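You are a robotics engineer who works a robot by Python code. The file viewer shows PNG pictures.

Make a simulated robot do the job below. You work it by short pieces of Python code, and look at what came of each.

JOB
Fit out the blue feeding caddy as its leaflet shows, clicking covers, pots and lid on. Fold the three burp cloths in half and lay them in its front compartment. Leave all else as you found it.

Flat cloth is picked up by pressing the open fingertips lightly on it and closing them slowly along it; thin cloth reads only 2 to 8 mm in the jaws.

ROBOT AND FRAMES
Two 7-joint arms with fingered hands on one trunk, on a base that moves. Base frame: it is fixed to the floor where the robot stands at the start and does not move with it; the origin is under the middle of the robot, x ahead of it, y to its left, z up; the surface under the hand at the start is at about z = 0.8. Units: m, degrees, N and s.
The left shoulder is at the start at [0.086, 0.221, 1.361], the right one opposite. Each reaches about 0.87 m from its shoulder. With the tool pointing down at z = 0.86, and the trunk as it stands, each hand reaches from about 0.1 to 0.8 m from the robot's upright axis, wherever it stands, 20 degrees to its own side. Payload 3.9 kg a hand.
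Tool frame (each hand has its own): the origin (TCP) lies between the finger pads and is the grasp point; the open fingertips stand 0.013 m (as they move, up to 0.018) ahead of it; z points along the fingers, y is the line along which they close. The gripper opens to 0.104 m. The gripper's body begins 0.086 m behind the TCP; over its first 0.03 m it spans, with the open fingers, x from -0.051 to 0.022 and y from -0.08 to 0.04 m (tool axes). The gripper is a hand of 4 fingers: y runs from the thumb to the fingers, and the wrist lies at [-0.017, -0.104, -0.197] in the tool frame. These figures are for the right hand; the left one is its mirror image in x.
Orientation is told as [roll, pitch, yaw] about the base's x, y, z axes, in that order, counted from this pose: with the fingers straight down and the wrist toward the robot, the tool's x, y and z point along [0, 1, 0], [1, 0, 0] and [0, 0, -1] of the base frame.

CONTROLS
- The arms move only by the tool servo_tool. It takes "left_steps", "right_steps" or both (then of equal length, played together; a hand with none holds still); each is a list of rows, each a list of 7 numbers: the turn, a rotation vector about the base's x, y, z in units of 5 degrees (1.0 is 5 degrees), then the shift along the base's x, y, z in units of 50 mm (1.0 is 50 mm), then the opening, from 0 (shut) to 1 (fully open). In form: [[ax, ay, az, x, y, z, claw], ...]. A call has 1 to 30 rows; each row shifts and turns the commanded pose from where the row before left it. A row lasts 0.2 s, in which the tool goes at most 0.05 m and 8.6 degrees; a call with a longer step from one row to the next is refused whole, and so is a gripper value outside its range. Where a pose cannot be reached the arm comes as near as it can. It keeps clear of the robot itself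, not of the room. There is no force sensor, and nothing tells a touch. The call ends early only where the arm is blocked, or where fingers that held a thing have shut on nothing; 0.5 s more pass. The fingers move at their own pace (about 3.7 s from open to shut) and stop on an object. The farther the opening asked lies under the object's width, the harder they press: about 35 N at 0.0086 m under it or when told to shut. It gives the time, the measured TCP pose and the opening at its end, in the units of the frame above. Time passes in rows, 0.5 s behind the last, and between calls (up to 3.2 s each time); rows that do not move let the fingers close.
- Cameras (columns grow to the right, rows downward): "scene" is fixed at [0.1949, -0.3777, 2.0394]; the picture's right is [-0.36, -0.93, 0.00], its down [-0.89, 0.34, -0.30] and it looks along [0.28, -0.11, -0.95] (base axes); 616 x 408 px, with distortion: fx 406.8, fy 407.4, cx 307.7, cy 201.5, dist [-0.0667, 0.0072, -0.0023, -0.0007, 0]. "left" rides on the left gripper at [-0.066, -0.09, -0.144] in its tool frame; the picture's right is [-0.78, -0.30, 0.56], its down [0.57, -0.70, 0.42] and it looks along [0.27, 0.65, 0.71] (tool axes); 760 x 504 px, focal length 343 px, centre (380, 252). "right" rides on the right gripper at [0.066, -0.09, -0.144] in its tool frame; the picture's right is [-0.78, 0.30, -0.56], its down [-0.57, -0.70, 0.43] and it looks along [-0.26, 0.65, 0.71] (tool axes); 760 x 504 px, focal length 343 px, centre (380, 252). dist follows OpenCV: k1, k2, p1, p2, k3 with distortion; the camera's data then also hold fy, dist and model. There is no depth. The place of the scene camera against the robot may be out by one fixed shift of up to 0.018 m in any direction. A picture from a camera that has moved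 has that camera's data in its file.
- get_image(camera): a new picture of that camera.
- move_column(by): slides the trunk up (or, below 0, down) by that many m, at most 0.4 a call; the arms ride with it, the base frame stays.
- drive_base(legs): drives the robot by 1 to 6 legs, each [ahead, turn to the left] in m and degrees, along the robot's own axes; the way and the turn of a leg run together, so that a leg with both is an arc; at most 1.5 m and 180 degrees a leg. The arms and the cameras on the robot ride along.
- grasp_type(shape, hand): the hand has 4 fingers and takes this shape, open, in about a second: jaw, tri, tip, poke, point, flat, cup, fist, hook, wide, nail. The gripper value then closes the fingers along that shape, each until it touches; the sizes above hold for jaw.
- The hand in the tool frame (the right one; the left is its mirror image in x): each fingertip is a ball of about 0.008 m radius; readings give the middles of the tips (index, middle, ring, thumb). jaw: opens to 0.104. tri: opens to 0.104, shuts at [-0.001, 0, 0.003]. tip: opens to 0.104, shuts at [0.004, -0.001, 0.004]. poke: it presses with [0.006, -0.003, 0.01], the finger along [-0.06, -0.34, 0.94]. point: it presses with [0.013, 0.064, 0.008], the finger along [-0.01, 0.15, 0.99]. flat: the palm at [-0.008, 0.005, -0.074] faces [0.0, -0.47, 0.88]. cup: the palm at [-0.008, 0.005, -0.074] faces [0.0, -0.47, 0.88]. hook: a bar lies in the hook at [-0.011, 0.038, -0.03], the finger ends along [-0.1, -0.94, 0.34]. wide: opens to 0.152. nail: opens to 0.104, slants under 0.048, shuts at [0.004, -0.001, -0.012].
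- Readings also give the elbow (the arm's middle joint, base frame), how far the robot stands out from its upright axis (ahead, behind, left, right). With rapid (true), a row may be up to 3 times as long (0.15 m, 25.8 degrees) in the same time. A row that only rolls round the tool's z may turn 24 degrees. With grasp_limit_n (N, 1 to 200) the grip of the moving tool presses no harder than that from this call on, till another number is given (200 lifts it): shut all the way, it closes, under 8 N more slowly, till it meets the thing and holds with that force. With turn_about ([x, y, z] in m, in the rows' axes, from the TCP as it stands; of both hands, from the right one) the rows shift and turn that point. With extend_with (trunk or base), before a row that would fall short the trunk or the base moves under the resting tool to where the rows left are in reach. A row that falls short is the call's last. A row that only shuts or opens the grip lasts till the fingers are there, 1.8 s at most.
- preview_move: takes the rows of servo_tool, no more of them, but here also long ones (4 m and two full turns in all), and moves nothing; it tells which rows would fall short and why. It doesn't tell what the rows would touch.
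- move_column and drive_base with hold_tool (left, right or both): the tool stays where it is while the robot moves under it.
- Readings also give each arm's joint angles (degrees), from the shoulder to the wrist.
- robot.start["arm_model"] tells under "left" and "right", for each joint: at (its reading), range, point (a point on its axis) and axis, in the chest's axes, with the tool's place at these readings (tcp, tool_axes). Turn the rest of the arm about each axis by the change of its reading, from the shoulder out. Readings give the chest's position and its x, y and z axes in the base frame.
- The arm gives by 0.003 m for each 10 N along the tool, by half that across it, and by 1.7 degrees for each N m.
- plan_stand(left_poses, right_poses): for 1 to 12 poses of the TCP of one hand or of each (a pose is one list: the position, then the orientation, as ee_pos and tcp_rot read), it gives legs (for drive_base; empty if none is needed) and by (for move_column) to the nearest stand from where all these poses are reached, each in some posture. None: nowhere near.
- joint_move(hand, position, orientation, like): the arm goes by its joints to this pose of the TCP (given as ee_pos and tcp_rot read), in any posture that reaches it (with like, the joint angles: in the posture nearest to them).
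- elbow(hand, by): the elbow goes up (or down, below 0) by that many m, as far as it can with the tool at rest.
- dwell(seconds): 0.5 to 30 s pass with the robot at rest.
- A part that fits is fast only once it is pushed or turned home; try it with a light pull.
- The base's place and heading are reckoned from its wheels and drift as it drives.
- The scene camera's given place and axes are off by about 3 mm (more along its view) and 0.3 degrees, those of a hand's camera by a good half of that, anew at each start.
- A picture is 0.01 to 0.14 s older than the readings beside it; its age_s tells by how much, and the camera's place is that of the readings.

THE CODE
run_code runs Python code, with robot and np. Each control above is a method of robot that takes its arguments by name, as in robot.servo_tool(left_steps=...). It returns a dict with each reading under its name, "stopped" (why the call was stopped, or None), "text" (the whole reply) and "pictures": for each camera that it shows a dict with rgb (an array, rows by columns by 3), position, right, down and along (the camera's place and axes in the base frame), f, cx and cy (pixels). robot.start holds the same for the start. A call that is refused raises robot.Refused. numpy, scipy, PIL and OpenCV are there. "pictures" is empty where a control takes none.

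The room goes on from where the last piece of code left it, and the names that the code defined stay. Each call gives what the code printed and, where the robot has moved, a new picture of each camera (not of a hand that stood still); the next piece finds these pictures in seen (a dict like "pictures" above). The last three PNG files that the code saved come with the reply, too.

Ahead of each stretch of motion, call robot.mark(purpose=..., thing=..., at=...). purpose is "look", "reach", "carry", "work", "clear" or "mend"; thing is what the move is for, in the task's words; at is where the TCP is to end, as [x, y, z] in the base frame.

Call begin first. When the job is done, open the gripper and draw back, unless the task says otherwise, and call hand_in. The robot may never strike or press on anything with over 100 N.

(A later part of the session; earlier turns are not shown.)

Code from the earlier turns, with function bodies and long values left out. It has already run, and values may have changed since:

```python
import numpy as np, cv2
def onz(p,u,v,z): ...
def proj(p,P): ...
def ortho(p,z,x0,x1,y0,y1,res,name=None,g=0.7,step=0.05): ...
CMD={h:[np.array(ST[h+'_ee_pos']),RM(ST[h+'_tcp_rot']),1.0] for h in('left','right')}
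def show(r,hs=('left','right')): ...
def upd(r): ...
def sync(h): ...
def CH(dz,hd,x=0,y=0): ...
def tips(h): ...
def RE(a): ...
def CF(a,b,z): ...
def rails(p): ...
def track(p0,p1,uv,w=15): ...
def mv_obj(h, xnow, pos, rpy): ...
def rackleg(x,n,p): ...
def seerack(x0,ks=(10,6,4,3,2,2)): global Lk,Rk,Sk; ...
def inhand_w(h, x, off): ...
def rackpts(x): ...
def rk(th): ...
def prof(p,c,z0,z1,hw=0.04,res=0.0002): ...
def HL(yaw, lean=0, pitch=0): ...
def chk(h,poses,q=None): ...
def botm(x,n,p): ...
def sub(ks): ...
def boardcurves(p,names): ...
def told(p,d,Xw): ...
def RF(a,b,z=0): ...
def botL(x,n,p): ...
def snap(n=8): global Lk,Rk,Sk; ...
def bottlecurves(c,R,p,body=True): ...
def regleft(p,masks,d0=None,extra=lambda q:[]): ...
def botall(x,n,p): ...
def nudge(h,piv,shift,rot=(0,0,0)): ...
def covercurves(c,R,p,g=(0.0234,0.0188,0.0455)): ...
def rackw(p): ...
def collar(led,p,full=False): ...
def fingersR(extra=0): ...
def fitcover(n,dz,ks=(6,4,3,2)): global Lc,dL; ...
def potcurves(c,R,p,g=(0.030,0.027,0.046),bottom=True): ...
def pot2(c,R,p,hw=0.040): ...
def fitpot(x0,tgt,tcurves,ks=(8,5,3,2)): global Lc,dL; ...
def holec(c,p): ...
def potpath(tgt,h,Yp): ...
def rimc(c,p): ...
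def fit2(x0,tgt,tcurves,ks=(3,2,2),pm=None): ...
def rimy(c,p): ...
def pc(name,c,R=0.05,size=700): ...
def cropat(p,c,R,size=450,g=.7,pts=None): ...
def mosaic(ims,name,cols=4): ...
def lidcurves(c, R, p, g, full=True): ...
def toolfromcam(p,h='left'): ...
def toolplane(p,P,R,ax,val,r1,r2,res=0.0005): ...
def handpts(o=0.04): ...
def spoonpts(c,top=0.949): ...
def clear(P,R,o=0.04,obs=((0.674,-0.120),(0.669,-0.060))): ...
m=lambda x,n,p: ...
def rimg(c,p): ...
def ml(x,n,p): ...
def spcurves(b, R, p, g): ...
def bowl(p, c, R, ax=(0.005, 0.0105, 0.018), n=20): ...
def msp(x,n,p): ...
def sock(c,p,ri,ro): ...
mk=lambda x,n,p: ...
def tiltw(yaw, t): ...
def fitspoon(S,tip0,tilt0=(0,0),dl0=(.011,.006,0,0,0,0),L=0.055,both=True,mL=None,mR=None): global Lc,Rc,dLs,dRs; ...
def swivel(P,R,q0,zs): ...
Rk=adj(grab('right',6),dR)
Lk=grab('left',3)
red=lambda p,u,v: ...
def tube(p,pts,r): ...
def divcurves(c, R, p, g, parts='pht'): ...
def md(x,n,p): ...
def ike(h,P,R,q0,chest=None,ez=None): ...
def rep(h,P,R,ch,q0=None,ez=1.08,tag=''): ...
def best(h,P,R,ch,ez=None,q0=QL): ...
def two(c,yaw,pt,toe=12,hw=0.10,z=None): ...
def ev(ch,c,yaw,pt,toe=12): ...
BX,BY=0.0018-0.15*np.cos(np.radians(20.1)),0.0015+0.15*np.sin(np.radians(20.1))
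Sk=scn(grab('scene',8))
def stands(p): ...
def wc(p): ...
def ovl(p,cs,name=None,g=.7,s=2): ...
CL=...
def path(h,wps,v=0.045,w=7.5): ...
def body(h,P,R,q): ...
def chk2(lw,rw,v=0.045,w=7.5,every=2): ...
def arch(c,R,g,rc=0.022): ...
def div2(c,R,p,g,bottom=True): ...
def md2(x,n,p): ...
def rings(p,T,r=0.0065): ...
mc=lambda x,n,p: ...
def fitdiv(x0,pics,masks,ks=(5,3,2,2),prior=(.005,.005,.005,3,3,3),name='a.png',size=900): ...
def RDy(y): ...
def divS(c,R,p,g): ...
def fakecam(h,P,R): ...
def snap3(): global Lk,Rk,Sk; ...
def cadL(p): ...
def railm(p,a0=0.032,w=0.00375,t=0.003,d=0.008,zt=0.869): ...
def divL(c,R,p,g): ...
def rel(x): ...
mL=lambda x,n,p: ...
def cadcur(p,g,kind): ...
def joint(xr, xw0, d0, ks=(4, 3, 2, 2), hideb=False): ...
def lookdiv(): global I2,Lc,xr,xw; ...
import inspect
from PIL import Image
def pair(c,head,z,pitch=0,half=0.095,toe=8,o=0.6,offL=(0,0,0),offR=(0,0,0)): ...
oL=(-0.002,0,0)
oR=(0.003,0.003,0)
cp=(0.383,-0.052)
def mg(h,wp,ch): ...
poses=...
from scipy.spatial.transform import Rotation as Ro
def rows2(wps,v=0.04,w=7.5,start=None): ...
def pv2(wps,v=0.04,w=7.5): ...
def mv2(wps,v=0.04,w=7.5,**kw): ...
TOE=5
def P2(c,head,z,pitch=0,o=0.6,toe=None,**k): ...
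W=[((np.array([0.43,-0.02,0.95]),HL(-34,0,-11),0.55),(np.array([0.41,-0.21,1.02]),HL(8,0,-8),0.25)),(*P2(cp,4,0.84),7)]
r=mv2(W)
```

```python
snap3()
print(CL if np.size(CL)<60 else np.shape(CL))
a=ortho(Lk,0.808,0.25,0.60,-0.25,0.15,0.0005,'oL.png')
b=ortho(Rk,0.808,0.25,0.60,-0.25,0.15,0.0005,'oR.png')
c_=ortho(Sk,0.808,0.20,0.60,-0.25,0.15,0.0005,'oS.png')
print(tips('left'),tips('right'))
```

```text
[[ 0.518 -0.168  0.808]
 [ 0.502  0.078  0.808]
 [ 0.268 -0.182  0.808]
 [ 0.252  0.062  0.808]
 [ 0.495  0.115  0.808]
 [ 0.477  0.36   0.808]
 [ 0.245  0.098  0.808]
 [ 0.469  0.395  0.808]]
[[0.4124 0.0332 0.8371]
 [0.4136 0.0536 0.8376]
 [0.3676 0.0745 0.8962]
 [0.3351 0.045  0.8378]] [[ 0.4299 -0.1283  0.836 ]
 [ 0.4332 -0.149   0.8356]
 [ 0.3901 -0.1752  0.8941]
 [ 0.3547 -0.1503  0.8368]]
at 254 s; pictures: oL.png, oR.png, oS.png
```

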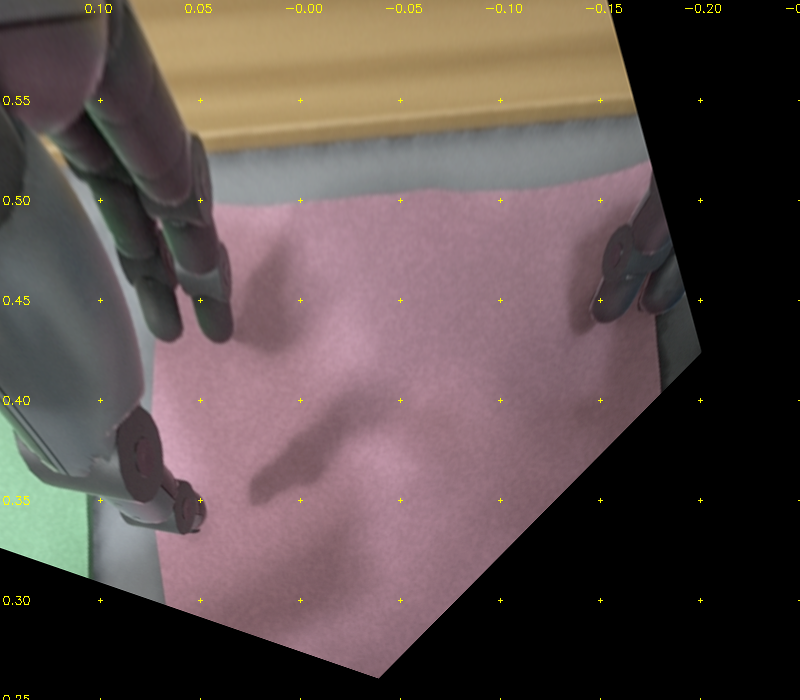

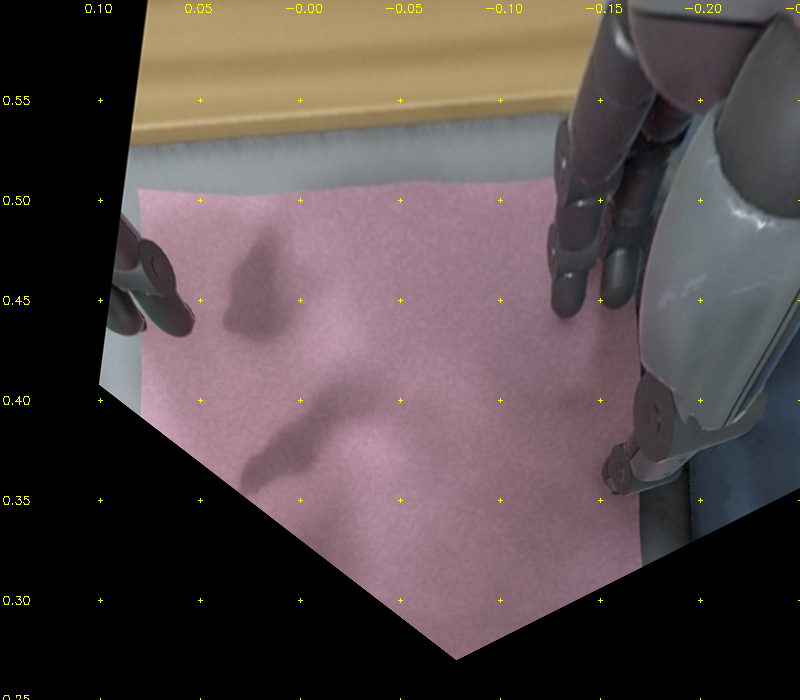

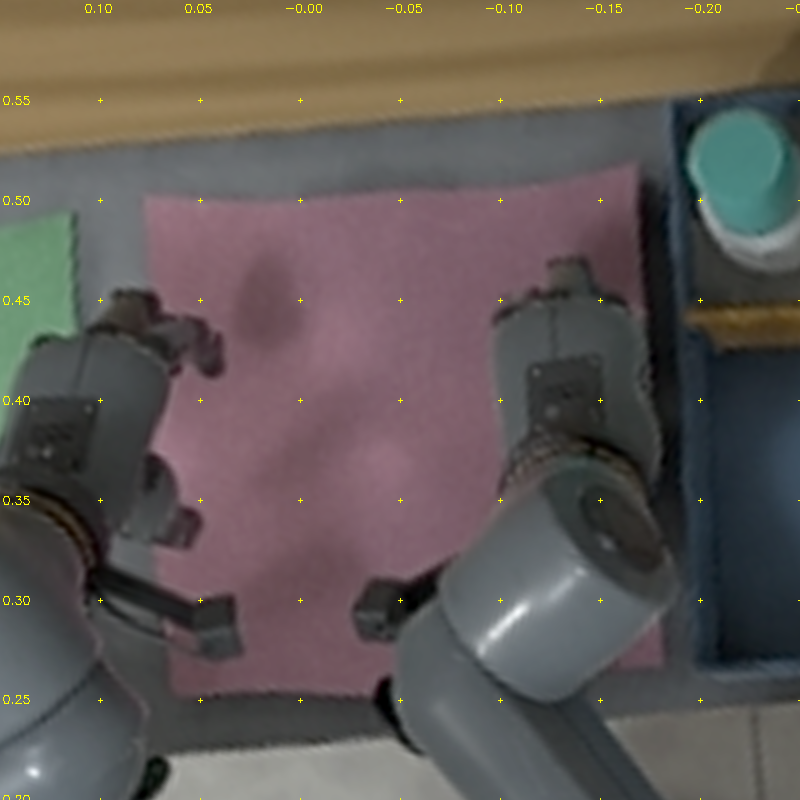

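```python
robot.mark(purpose='reach',thing='pink burp cloth',at=[0.392,-0.144,0.817])
r=mv2([(*P2(cp,4,0.825),1),(*P2(cp,4,0.817),2)],grasp_limit_n=25)
print(tips('left'),tips('right'))
```

```text
left pos [0.3738 0.0438 0.818 ] rot [0.0, 0.0, -1.3] open 0.0609 err [-0.6  1.   1. ] angerr [ 0.   0.  -0.3] 
   q [5.8, 20.6, -44.0, 102.4, -13.6, -72.8, 62.5] elb [0.043, 0.324, 1.0]
right pos [ 0.3928 -0.1438  0.8183] rot [-0.2, -0.3, 8.9] open 0.0607 err [ 0.2 -0.   1.3] angerr [-0.2 -0.3 -0.1] 
   q [20.2, 30.4, -48.2, 95.9, 14.1, -54.6, 35.9] elb [-0.0238, -0.3239, 1.038]
  stopped None t 255.1 chest [-0.1417, 0.0524, 1.2743] base [-0.1434, 0.0518, -12.0]
[[0.4118 0.0331 0.8141]
 [0.413  0.0535 0.8146]
 [0.3671 0.0746 0.8732]
 [0.3345 0.0451 0.8148]] [[ 0.4298 -0.128   0.8148]
 [ 0.4331 -0.1487  0.8144]
 [ 0.3898 -0.1749  0.8729]
 [ 0.3548 -0.1503  0.8152]]
at 255 s; pictures: scene, right, left
```

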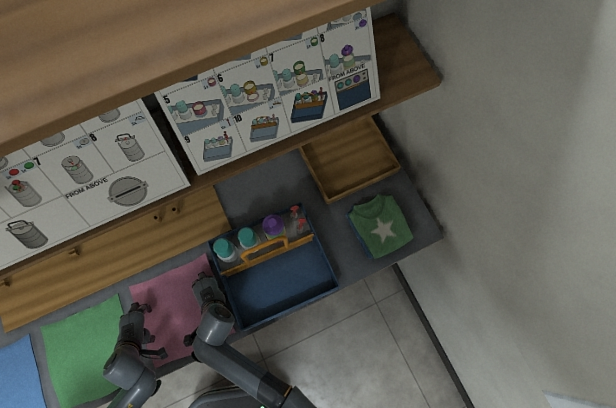

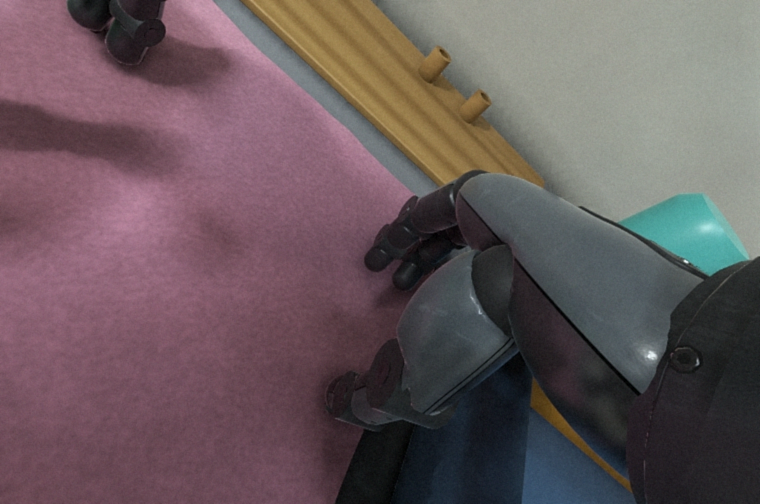

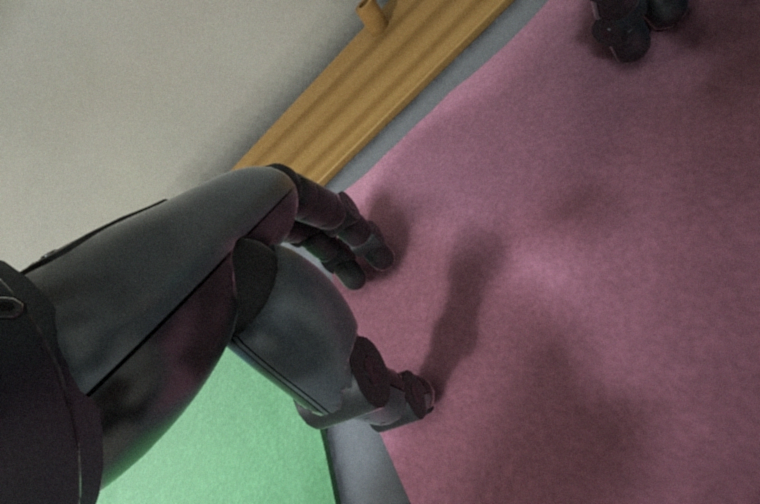

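```python
l,r_=P2(cp,4,0.817);l=(l[0]+[0,0,-0.0025],l[1],l[2])
r=mv2([(l,r_,1)])
print(tips('left'),tips('right'))
```

```text
left pos [0.3739 0.0439 0.8159] rot [0.0, 0.0, -1.2] open 0.0609 err [-0.5  1.1  1.4] angerr [ 0.   0.  -0.2] 
   q [5.8, 20.5, -44.0, 102.1, -13.7, -72.6, 62.6] elb [0.042, 0.3239, 1.0001]
right pos [ 0.3929 -0.1437  0.8187] rot [-0.2, -0.3, 8.8] open 0.0645 err [0.3 0.1 1.7] angerr [-0.2 -0.3 -0.2] 
   q [20.2, 30.4, -48.2, 96.0, 14.1, -54.6, 35.9] elb [-0.0238, -0.3239, 1.038]
  stopped None t 255.8 chest [-0.1417, 0.0524, 1.2742] base [-0.1434, 0.0518, -12.0]
[[0.4119 0.0333 0.812 ]
 [0.4131 0.0537 0.8125]
 [0.3671 0.0746 0.8711]
 [0.3346 0.0451 0.8127]] [[ 0.4299 -0.128   0.8152]
 [ 0.4332 -0.1487  0.8148]
 [ 0.3898 -0.1747  0.8733]
 [ 0.354  -0.1501  0.8158]]
at 256 s; pictures: scene, right
```

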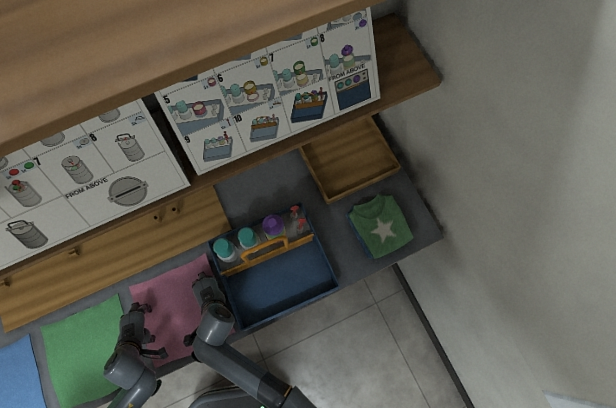

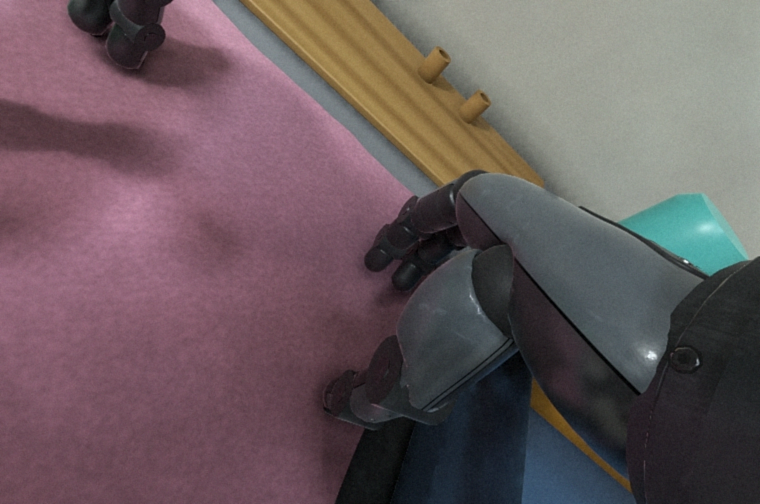

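```python
robot.mark(purpose='work',thing='pink burp cloth',at=[0.392,-0.144,0.817])
def PZ(c,head,zl,zr,pitch=0,o=0.6,**k):
    return P2(c,head,zl,pitch,o,**k)[0],P2(c,head,zr,pitch,o,**k)[1]
r=mv2([(*PZ(cp,4,0.8128,0.817),1),(*PZ(cp,4,0.8128,0.817,o=0.0),15),(None,None,3)],grasp_limit_n=25)
print(tips('left'),tips('right'))
```

```text
left pos [0.3737 0.0435 0.8148] rot [0.0, 0.0, -1.2] open 0.0433 err [-0.7  0.7  2. ] angerr [ 0.   0.  -0.2] 
   q [5.8, 20.5, -44.0, 101.8, -13.7, -72.4, 62.7] elb [0.042, 0.3231, 0.9999]
right pos [ 0.3923 -0.1443  0.8186] rot [-0.1, -0.2, 8.9] open 0.0598 err [-0.3 -0.5  1.6] angerr [-0.1 -0.2 -0.1] 
   q [20.2, 30.4, -48.2, 96.0, 14.3, -54.7, 35.8] elb [-0.0238, -0.3239, 1.038]
  stopped stopped in row 4 (right hand): the held thing left the tool; the commanded pose is now the measured one t 258.8 chest [-0.1421, 0.0524, 1.2742] base [-0.1434, 0.0518, -12.0]
clock: 258.8
left_ee_pos: [0.3737, 0.0435, 0.8148]
left_tcp_rot: [0.0, 0.0, -1.2]
left_opening: 0.0433
left_shape: tri
left_fingertips: [[-0.009, 0.0305, 0.0034], [0.0105, 0.0295, 0.0031], [0.0302, -0.0069, -0.0567], [-0.0001, -0.0255, 0.0018]]
left_joint angles: [5.8, 20.5, -44.0, 101.8, -13.7, -72.4, 62.7]
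left_elbow: [0.042, 0.3231, 0.9999]
right_ee_pos: [0.3923, -0.1443, 0.8186]
right_tcp_rot: [-0.1, -0.2, 8.9]
right_opening: 0.0598
right_shape: tri
right_fingertips: [[0.0106, 0.0378, 0.0039], [-0.0109, 0.0374, 0.0037], [-0.0304, -0.0075, -0.0545], [-0.0004, -0.0394, 0.0027]]
right_joint angles: [20.2, 30.4, -48.2, 96.0, 14.3, -54.7, 35.8]
right_elbow: [-0.0238, -0.3239, 1.038]
left joints allow a turn about the tool's z of: [250.0, -40.0]
right joints allow a turn about the tool's z of: [30.0, -130.0]
trunk travel left (down, up): [-0.727, 0.213]
robot x, y, heading: [-0.1434, 0.051
[[0.404  0.0339 0.8114]
 [0.4034 0.0534 0.8117]
 [0.3674 0.0738 0.8715]
 [0.3482 0.0439 0.813 ]] [[ 0.428  -0.128   0.8148]
 [ 0.4309 -0.1493  0.815 ]
 [ 0.3894 -0.1754  0.8731]
 [ 0.3534 -0.1508  0.8158]]
at 259 s; pictures: scene, right, left
```

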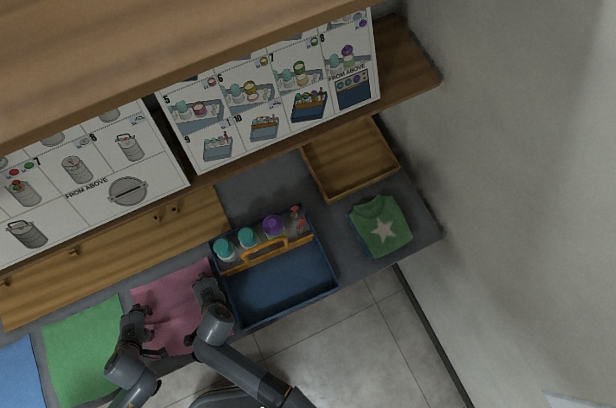

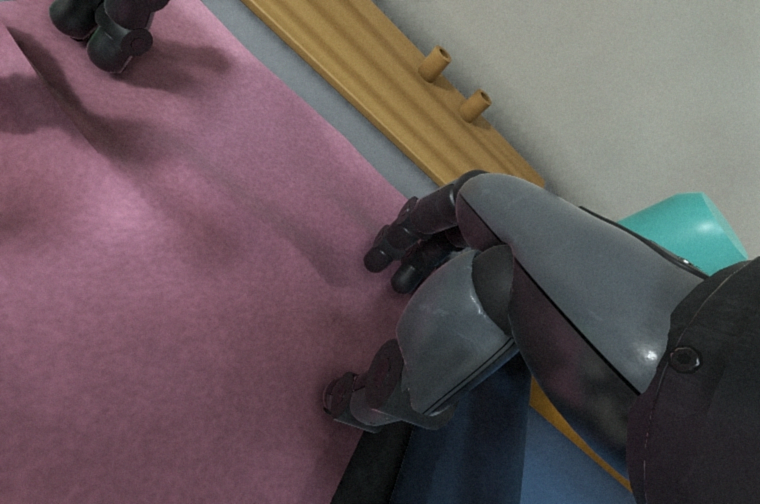

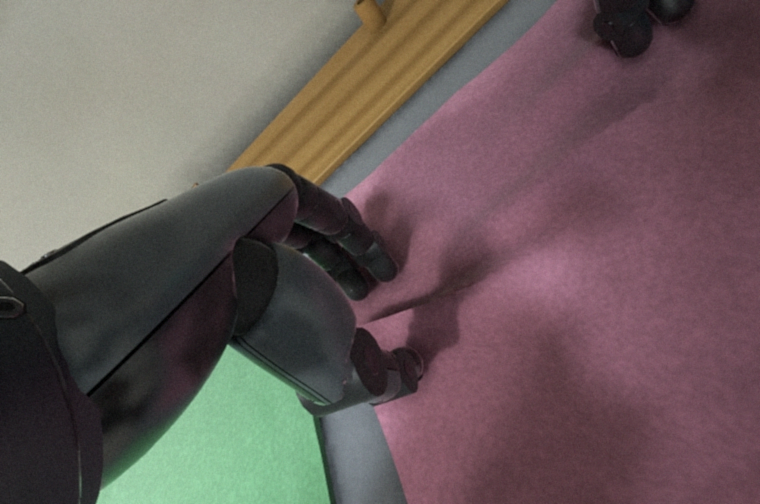

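```python
print(r['text'][900:])
l=PZ(cp,4,0.8128,0.817)[0]
CMD['left']=[l[0],l[1],0.42]
sync('right');CMD['right'][2]=0.55
print(CMD['right'])
rp=CMD['right'][0]+[0,0,-0.0012];rR=CMD['right'][1]
r=mv2([((l[0],l[1],0.41),(rp,rR,0.5),1),((l[0],l[1],0.38),(rp,rR,0.4),3),((l[0],l[1],0),(rp,rR,0),10),(None,None,3)],grasp_limit_n=25)
print(tips('left'),tips('right'))
```

```text
8, -12.0]
stands out: [0.63, 0.24, 0.38, 0.42]
chest position: [-0.1421, 0.0524, 1.2742]
chest axes: [[0.9773, -0.2119, 0.0005], [0.2119, 0.9773, 0.0001], [-0.0005, 0.0, 1.0]]
stopped in row 4 (right hand): the held thing left the tool; the commanded pose is now the measured one
[array([ 0.3923, -0.1443,  0.8186]), array([[-0.1547,  0.988 ,  0.0037],
       [ 0.988 ,  0.1547, -0.0012],
       [-0.0017,  0.0035, -1.    ]]), 0.55]
left pos [0.3741 0.0433 0.8152] rot [0.0, 0.0, -1.2] open 0.0044 err [-0.3  0.5  2.4] angerr [ 0.   0.  -0.2] 
   q [5.8, 20.5, -44.0, 101.8, -13.8, -72.4, 62.7] elb [0.042, 0.3231, 0.9999]
right pos [ 0.3934 -0.1434  0.8178] rot [-0.1, -0.2, 8.9] open 0.0069 err [1.1 0.9 0.4] angerr [0. 0. 0.] 
   q [20.3, 30.3, -48.2, 95.8, 14.3, -54.5, 35.8] elb [-0.0228, -0.3231, 1.0379]
  stopped None t 266.7 chest [-0.1417, 0.0524, 1.2742] base [-0.1434, 0.0518, -12.0]
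[[0.3861 0.035  0.811 ]
 [0.3838 0.0537 0.8117]
 [0.3708 0.0727 0.88  ]
 [0.3667 0.0432 0.8137]] [[ 0.4042 -0.1342  0.8141]
 [ 0.4042 -0.1529  0.8161]
 [ 0.393  -0.1734  0.8825]
 [ 0.3895 -0.1436  0.8184]]
at 267 s; pictures: scene, right, left
```

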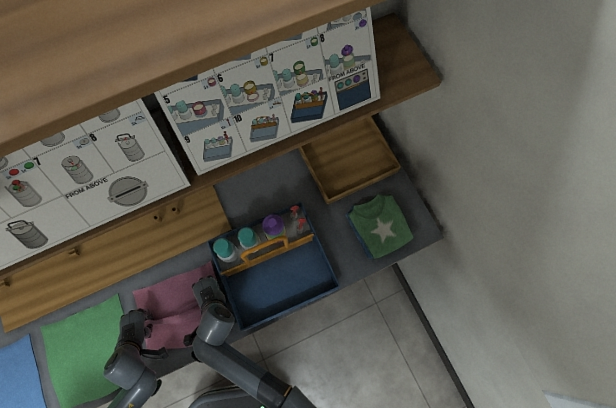

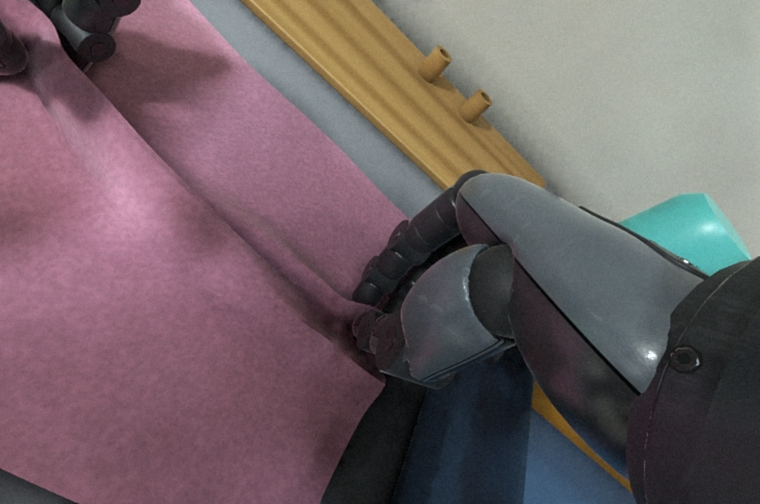

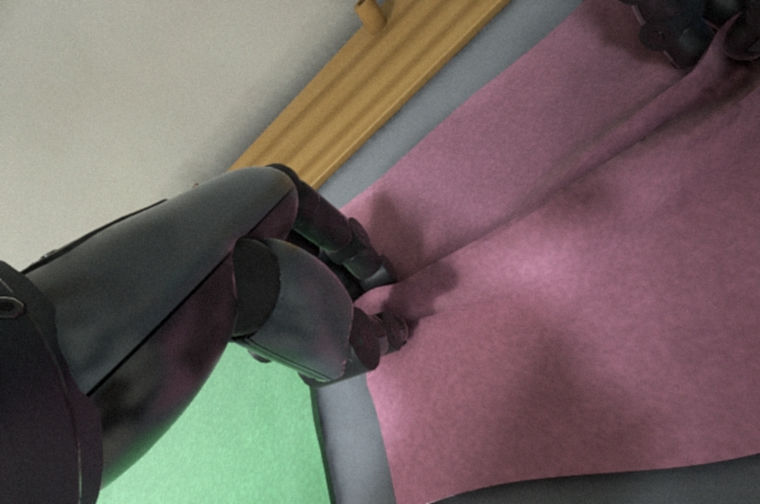

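```python
snap3()
a=ortho(Lk,0.808,0.25,0.55,-0.25,0.15,0.0005,'oL.png')
b=ortho(Rk,0.808,0.25,0.55,-0.25,0.15,0.0005,'oR.png')
c_=ortho(Sk,0.808,0.22,0.55,-0.25,0.15,0.0005,'oS.png')
```

```text
at 267 s; pictures: oL.png, oR.png, oS.png
```

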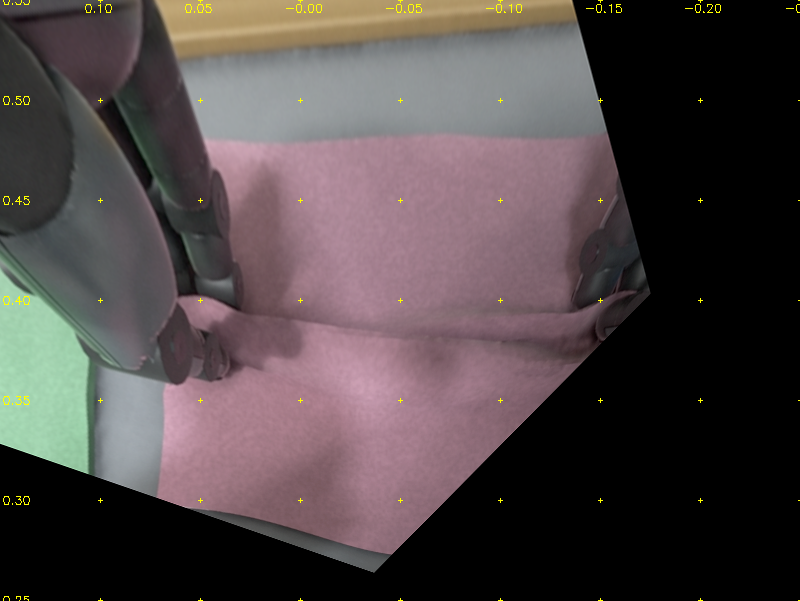

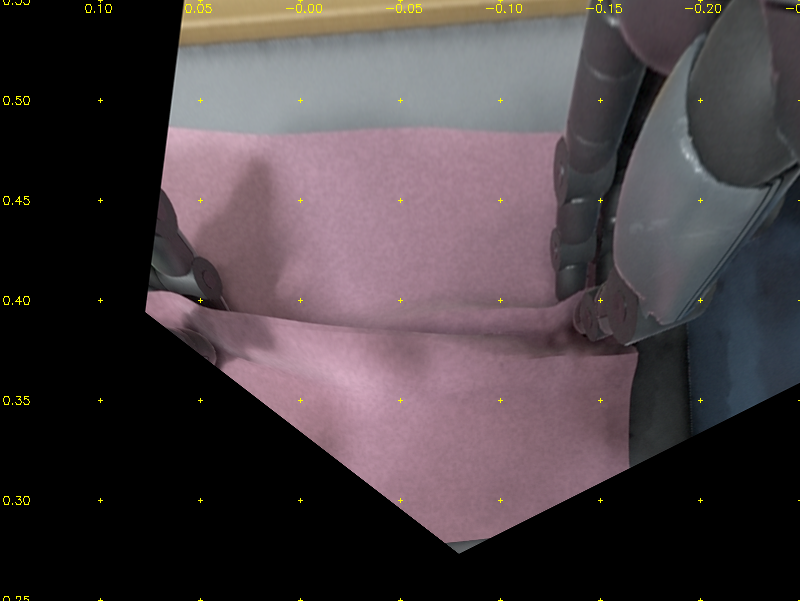

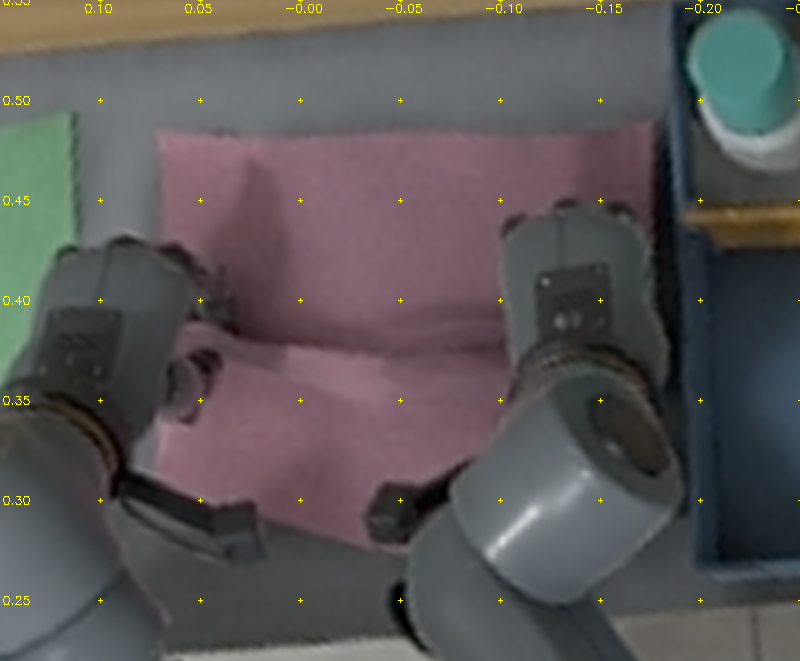

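```python
robot.mark(purpose='carry',thing='pink burp cloth',at=[0.37,-0.146,0.97])
W=[(*P2(cp,4,0.83,o=0),2),(*P2(cp,4,0.92,o=0),4),(*P2((0.365,-0.054),4,0.97,o=0),3)]
r=mv2(W)
print(tips('left'),tips('right'))
```

```text
left pos [0.3562 0.0412 0.9725] rot [0.0, -0.1, -1.3] open 0.0038 err [-0.2  0.4  2.5] angerr [-0.  -0.1 -0.3] 
   q [11.6, 18.5, -39.4, 123.3, -8.9, -98.2, 53.8] elb [0.0719, 0.3059, 1.004]
right pos [ 0.3747 -0.1445  0.9697] rot [-0.1, -0.2, 8.8] open 0.0053 err [ 0.1  1.3 -0.3] angerr [-0.1 -0.2 -0.2] 
   q [24.2, 36.5, -39.6, 118.2, 24.1, -76.6, 35.9] elb [-0.0109, -0.3539, 1.065]
  stopped None t 269.0 chest [-0.1417, 0.0523, 1.2743] base [-0.1434, 0.0518, -12.0]
[[0.367  0.033  0.9688]
 [0.3659 0.0516 0.969 ]
 [0.3529 0.0706 1.0373]
 [0.3488 0.0411 0.971 ]] [[ 0.3833 -0.135   0.9656]
 [ 0.3851 -0.154   0.967 ]
 [ 0.3743 -0.1745  1.0344]
 [ 0.3695 -0.1456  0.9702]]
at 269 s; pictures: scene, right, left
```

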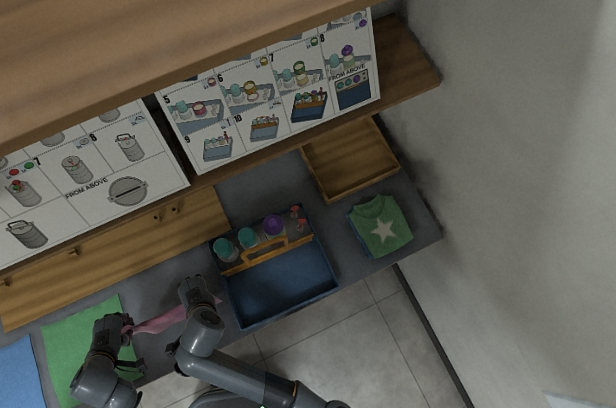

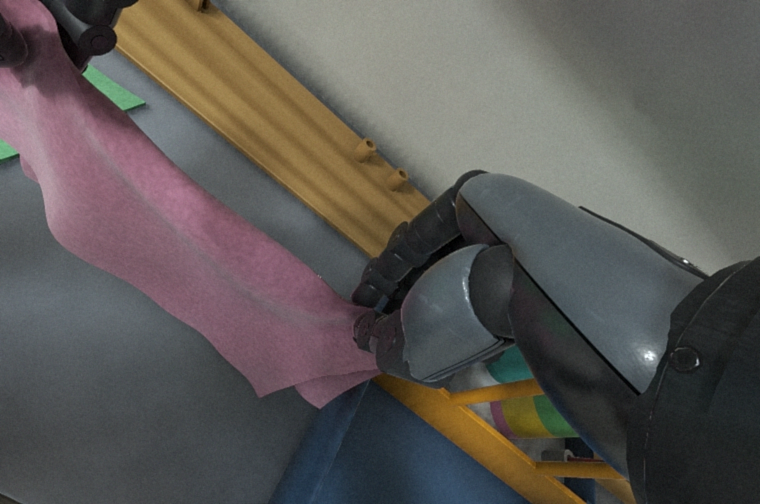

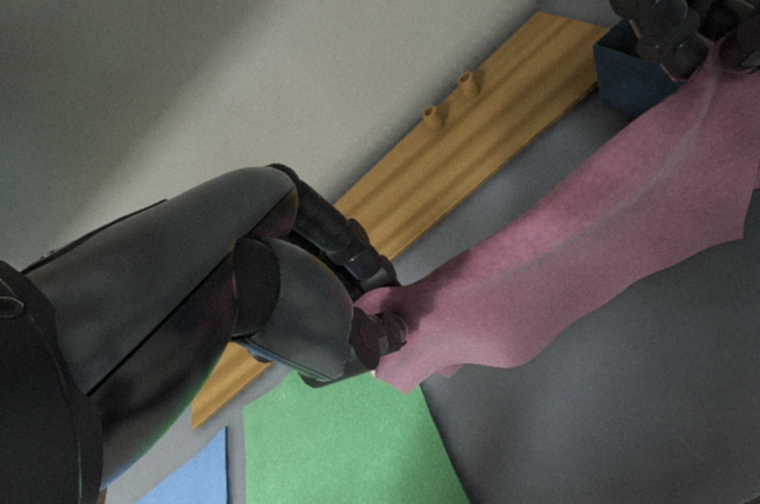

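```python
snap3()
def big(p,box,s,name,g=0.75):
    im=Image.fromarray((255*(p['rgb']/255.)**g).astype(np.uint8)).crop(box);im=im.resize((im.width*s,im.height*s),Image.BICUBIC);im.save(name)
big(Lk,(330,250,580,420),5,'a.png');big(Rk,(200,270,420,430),5,'b.png');big(Sk,(100,260,250,370),8,'c.png')
def ray(p,uv):
    a=onz(p,uv,0.8) if True else None
    d=np.array(a)-np.array(p['position']);return np.array(p['position']),d/np.linalg.norm(d)
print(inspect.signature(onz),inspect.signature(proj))
```

```text
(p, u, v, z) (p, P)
at 271 s; pictures: a.png, b.png, c.png
```

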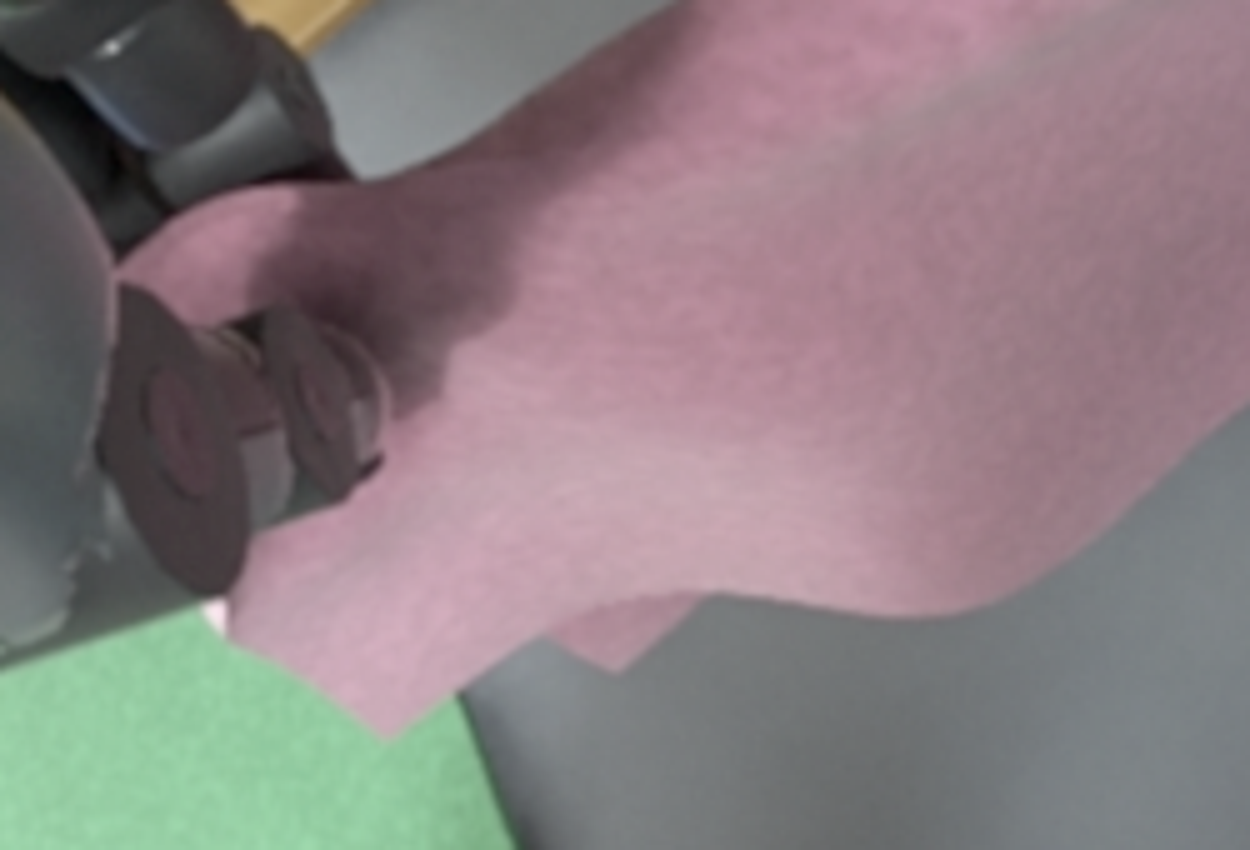

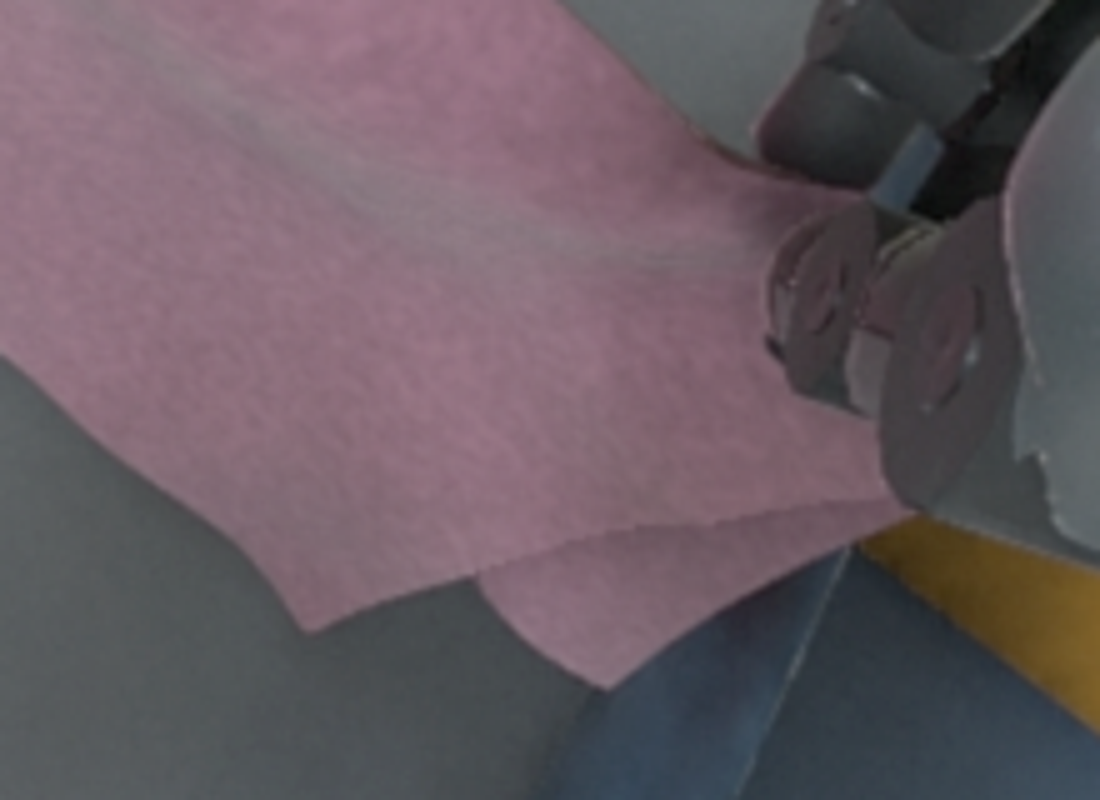

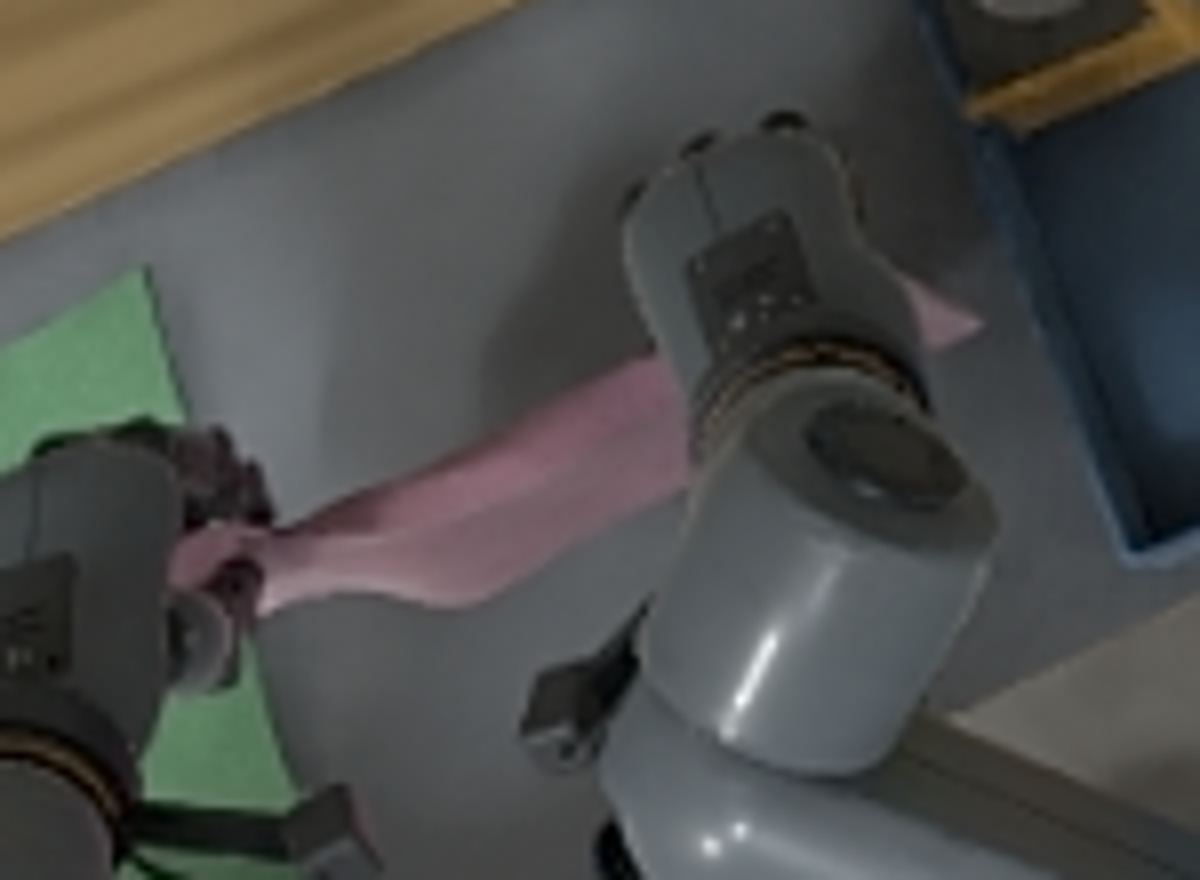

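```python
def ray(p,u,v):
    a=np.array(onz(p,u,v,0.8)).ravel()[:3];o=np.array(p['position']);d=a-o;return o,d/np.linalg.norm(d)
def tri_(obs):
    A=np.zeros((3,3));b=np.zeros(3);R=[]
    for p,(u,v),off in obs:
        o,d=ray(p,u,v);o=o-np.array(off);M=np.eye(3)-np.outer(d,d);A+=M;b+=M@o;R.append((o,M))
    X=np.linalg.solve(A,b);return X.round(4),[round(float(np.linalg.norm(M@(X-o))),4) for o,M in R]
Z0=(0,0,0)
print('near right',tri_([(Rk,(262,397),oR),(Lk,(743,238),oL)]))
print('far right',tri_([(Rk,(321.5,408),oR),(Sk,(100+985/8-.5,260+323/8-.5),Z0)]))
for nm,uv in (('near left',(407.5,398)),('far left',(453,384.5))):
    for z in (0.85,0.86,0.87,0.88,0.89): print(nm,z,np.round(onz(Lk,*uv,z),3))
Image.fromarray(Rk['rgb']).crop((0,0,200,300)).resize((800,1200),Image.BICUBIC).save('a.png')
Image.fromarray(Lk['rgb']).crop((600,0,760,300)).resize((640,1200),Image.BICUBIC).save('b.png')
```

```text
Traceback (most recent call last):
  File "code203", line 2, in ray
    a=np.array(onz(p,u,v,0.8)).ravel()[:3];o=np.array(p['position']);d=a-o;return o,d/np.linalg.norm(d)
               ~~~^^^^^^^^^^^
  File "code2", line 15, in onz
    r=ray(p,u,v); o=np.array(p['position']); return o+r*(z-o[2])/r[2]
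  File "code203", line 2, in ray
    a=np.array(onz(p,u,v,0.8)).ravel()[:3];o=np.array(p['position']);d=a-o;return o,d/np.linalg.norm(d)
               ~~~^^^^^^^^^^^
  File "code2", line 15, in onz
    r=ray(p,u,v); o=np.array(p['position']); return o+r*(z-o[2])/r[2]
RecursionError: maximum recursion depth exceeded
at 271 s; pictures: none, as the robot has not moved
```

```python
import cv2
def ray(p,u,v):
    fy=p.get('fy',p['f'])
    if p.get('dist') is not None:
        K=np.array([[p['f'],0,p['cx']],[0,fy,p['cy']],[0,0,1.]])
        x,y=cv2.undistortPoints(np.array([[[u,v]]],float),K,np.array(p['dist'],float)).ravel()
    else: x,y=(u-p['cx'])/p['f'],(v-p['cy'])/fy
    d=np.array(p['along'])+x*np.array(p['right'])+y*np.array(p['down']);return d/np.linalg.norm(d)
for p in (Sk,Lk,Rk):
    X=onz(p,150,300,0.8);print(np.round(proj(p,X),2),[k for k in p if k!='rgb'])
def tri_(obs):
    A=np.zeros((3,3));b=np.zeros(3);R=[]
    for p,(u,v),off in obs:
        d=ray(p,u,v);o=np.array(p['position'])-np.array(off);M=np.eye(3)-np.outer(d,d);A+=M;b+=M@o;R.append((o,M))
    X=np.linalg.solve(A,b);return X.round(4),[round(float(np.linalg.norm(M@(X-o))),4) for o,M in R]
Z0=(0,0,0)
print('near right',tri_([(Rk,(262,397),oR),(Lk,(743,238),oL)]))
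print('far right',tri_([(Rk,(321.5,408),oR),(Sk,(100+985/8-.5,260+323/8-.5),Z0)]))
for nm,uv in (('near left',(407.5,398)),('far left',(453,384.5))):
    for z in (0.85,0.86,0.87,0.88,0.89): print(nm,z,np.round(onz(Lk,*uv,z),3))
Image.fromarray(Rk['rgb']).crop((0,0,200,300)).resize((800,1200),Image.BICUBIC).save('a.png')
Image.fromarray(Lk['rgb']).crop((600,0,760,300)).resize((640,1200),Image.BICUBIC).save('b.png')
```

```text
[[149.98 299.99]] ['position', 'right', 'down', 'along', 'f', 'cx', 'cy', 'fy', 'dist', 'model', 'age_s']
[[150.   299.98]] ['position', 'right', 'down', 'along', 'f', 'cx', 'cy', 'age_s']
[[150.01 299.98]] ['position', 'right', 'down', 'along', 'f', 'cx', 'cy', 'age_s']
near right (array([ 0.3403, -0.1455,  0.8483]), [0.0018, 0.0018])
far right (array([ 0.3581, -0.1844,  0.8593]), [0.0002, 0.0002])
near left 0.85 [0.359 0.102 0.85 ]
near left 0.86 [0.355 0.097 0.86 ]
near left 0.87 [0.352 0.092 0.87 ]
near left 0.88 [0.348 0.087 0.88 ]
near left 0.89 [0.345 0.083 0.89 ]
far left 0.85 [0.35  0.061 0.85 ]
far left 0.86 [0.346 0.058 0.86 ]
far left 0.87 [0.343 0.055 0.87 ]
far left 0.88 [0.34  0.051 0.88 ]
far left 0.89 [0.337 0.048 0.89 ]
at 271 s; pictures: a.png, b.png
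```

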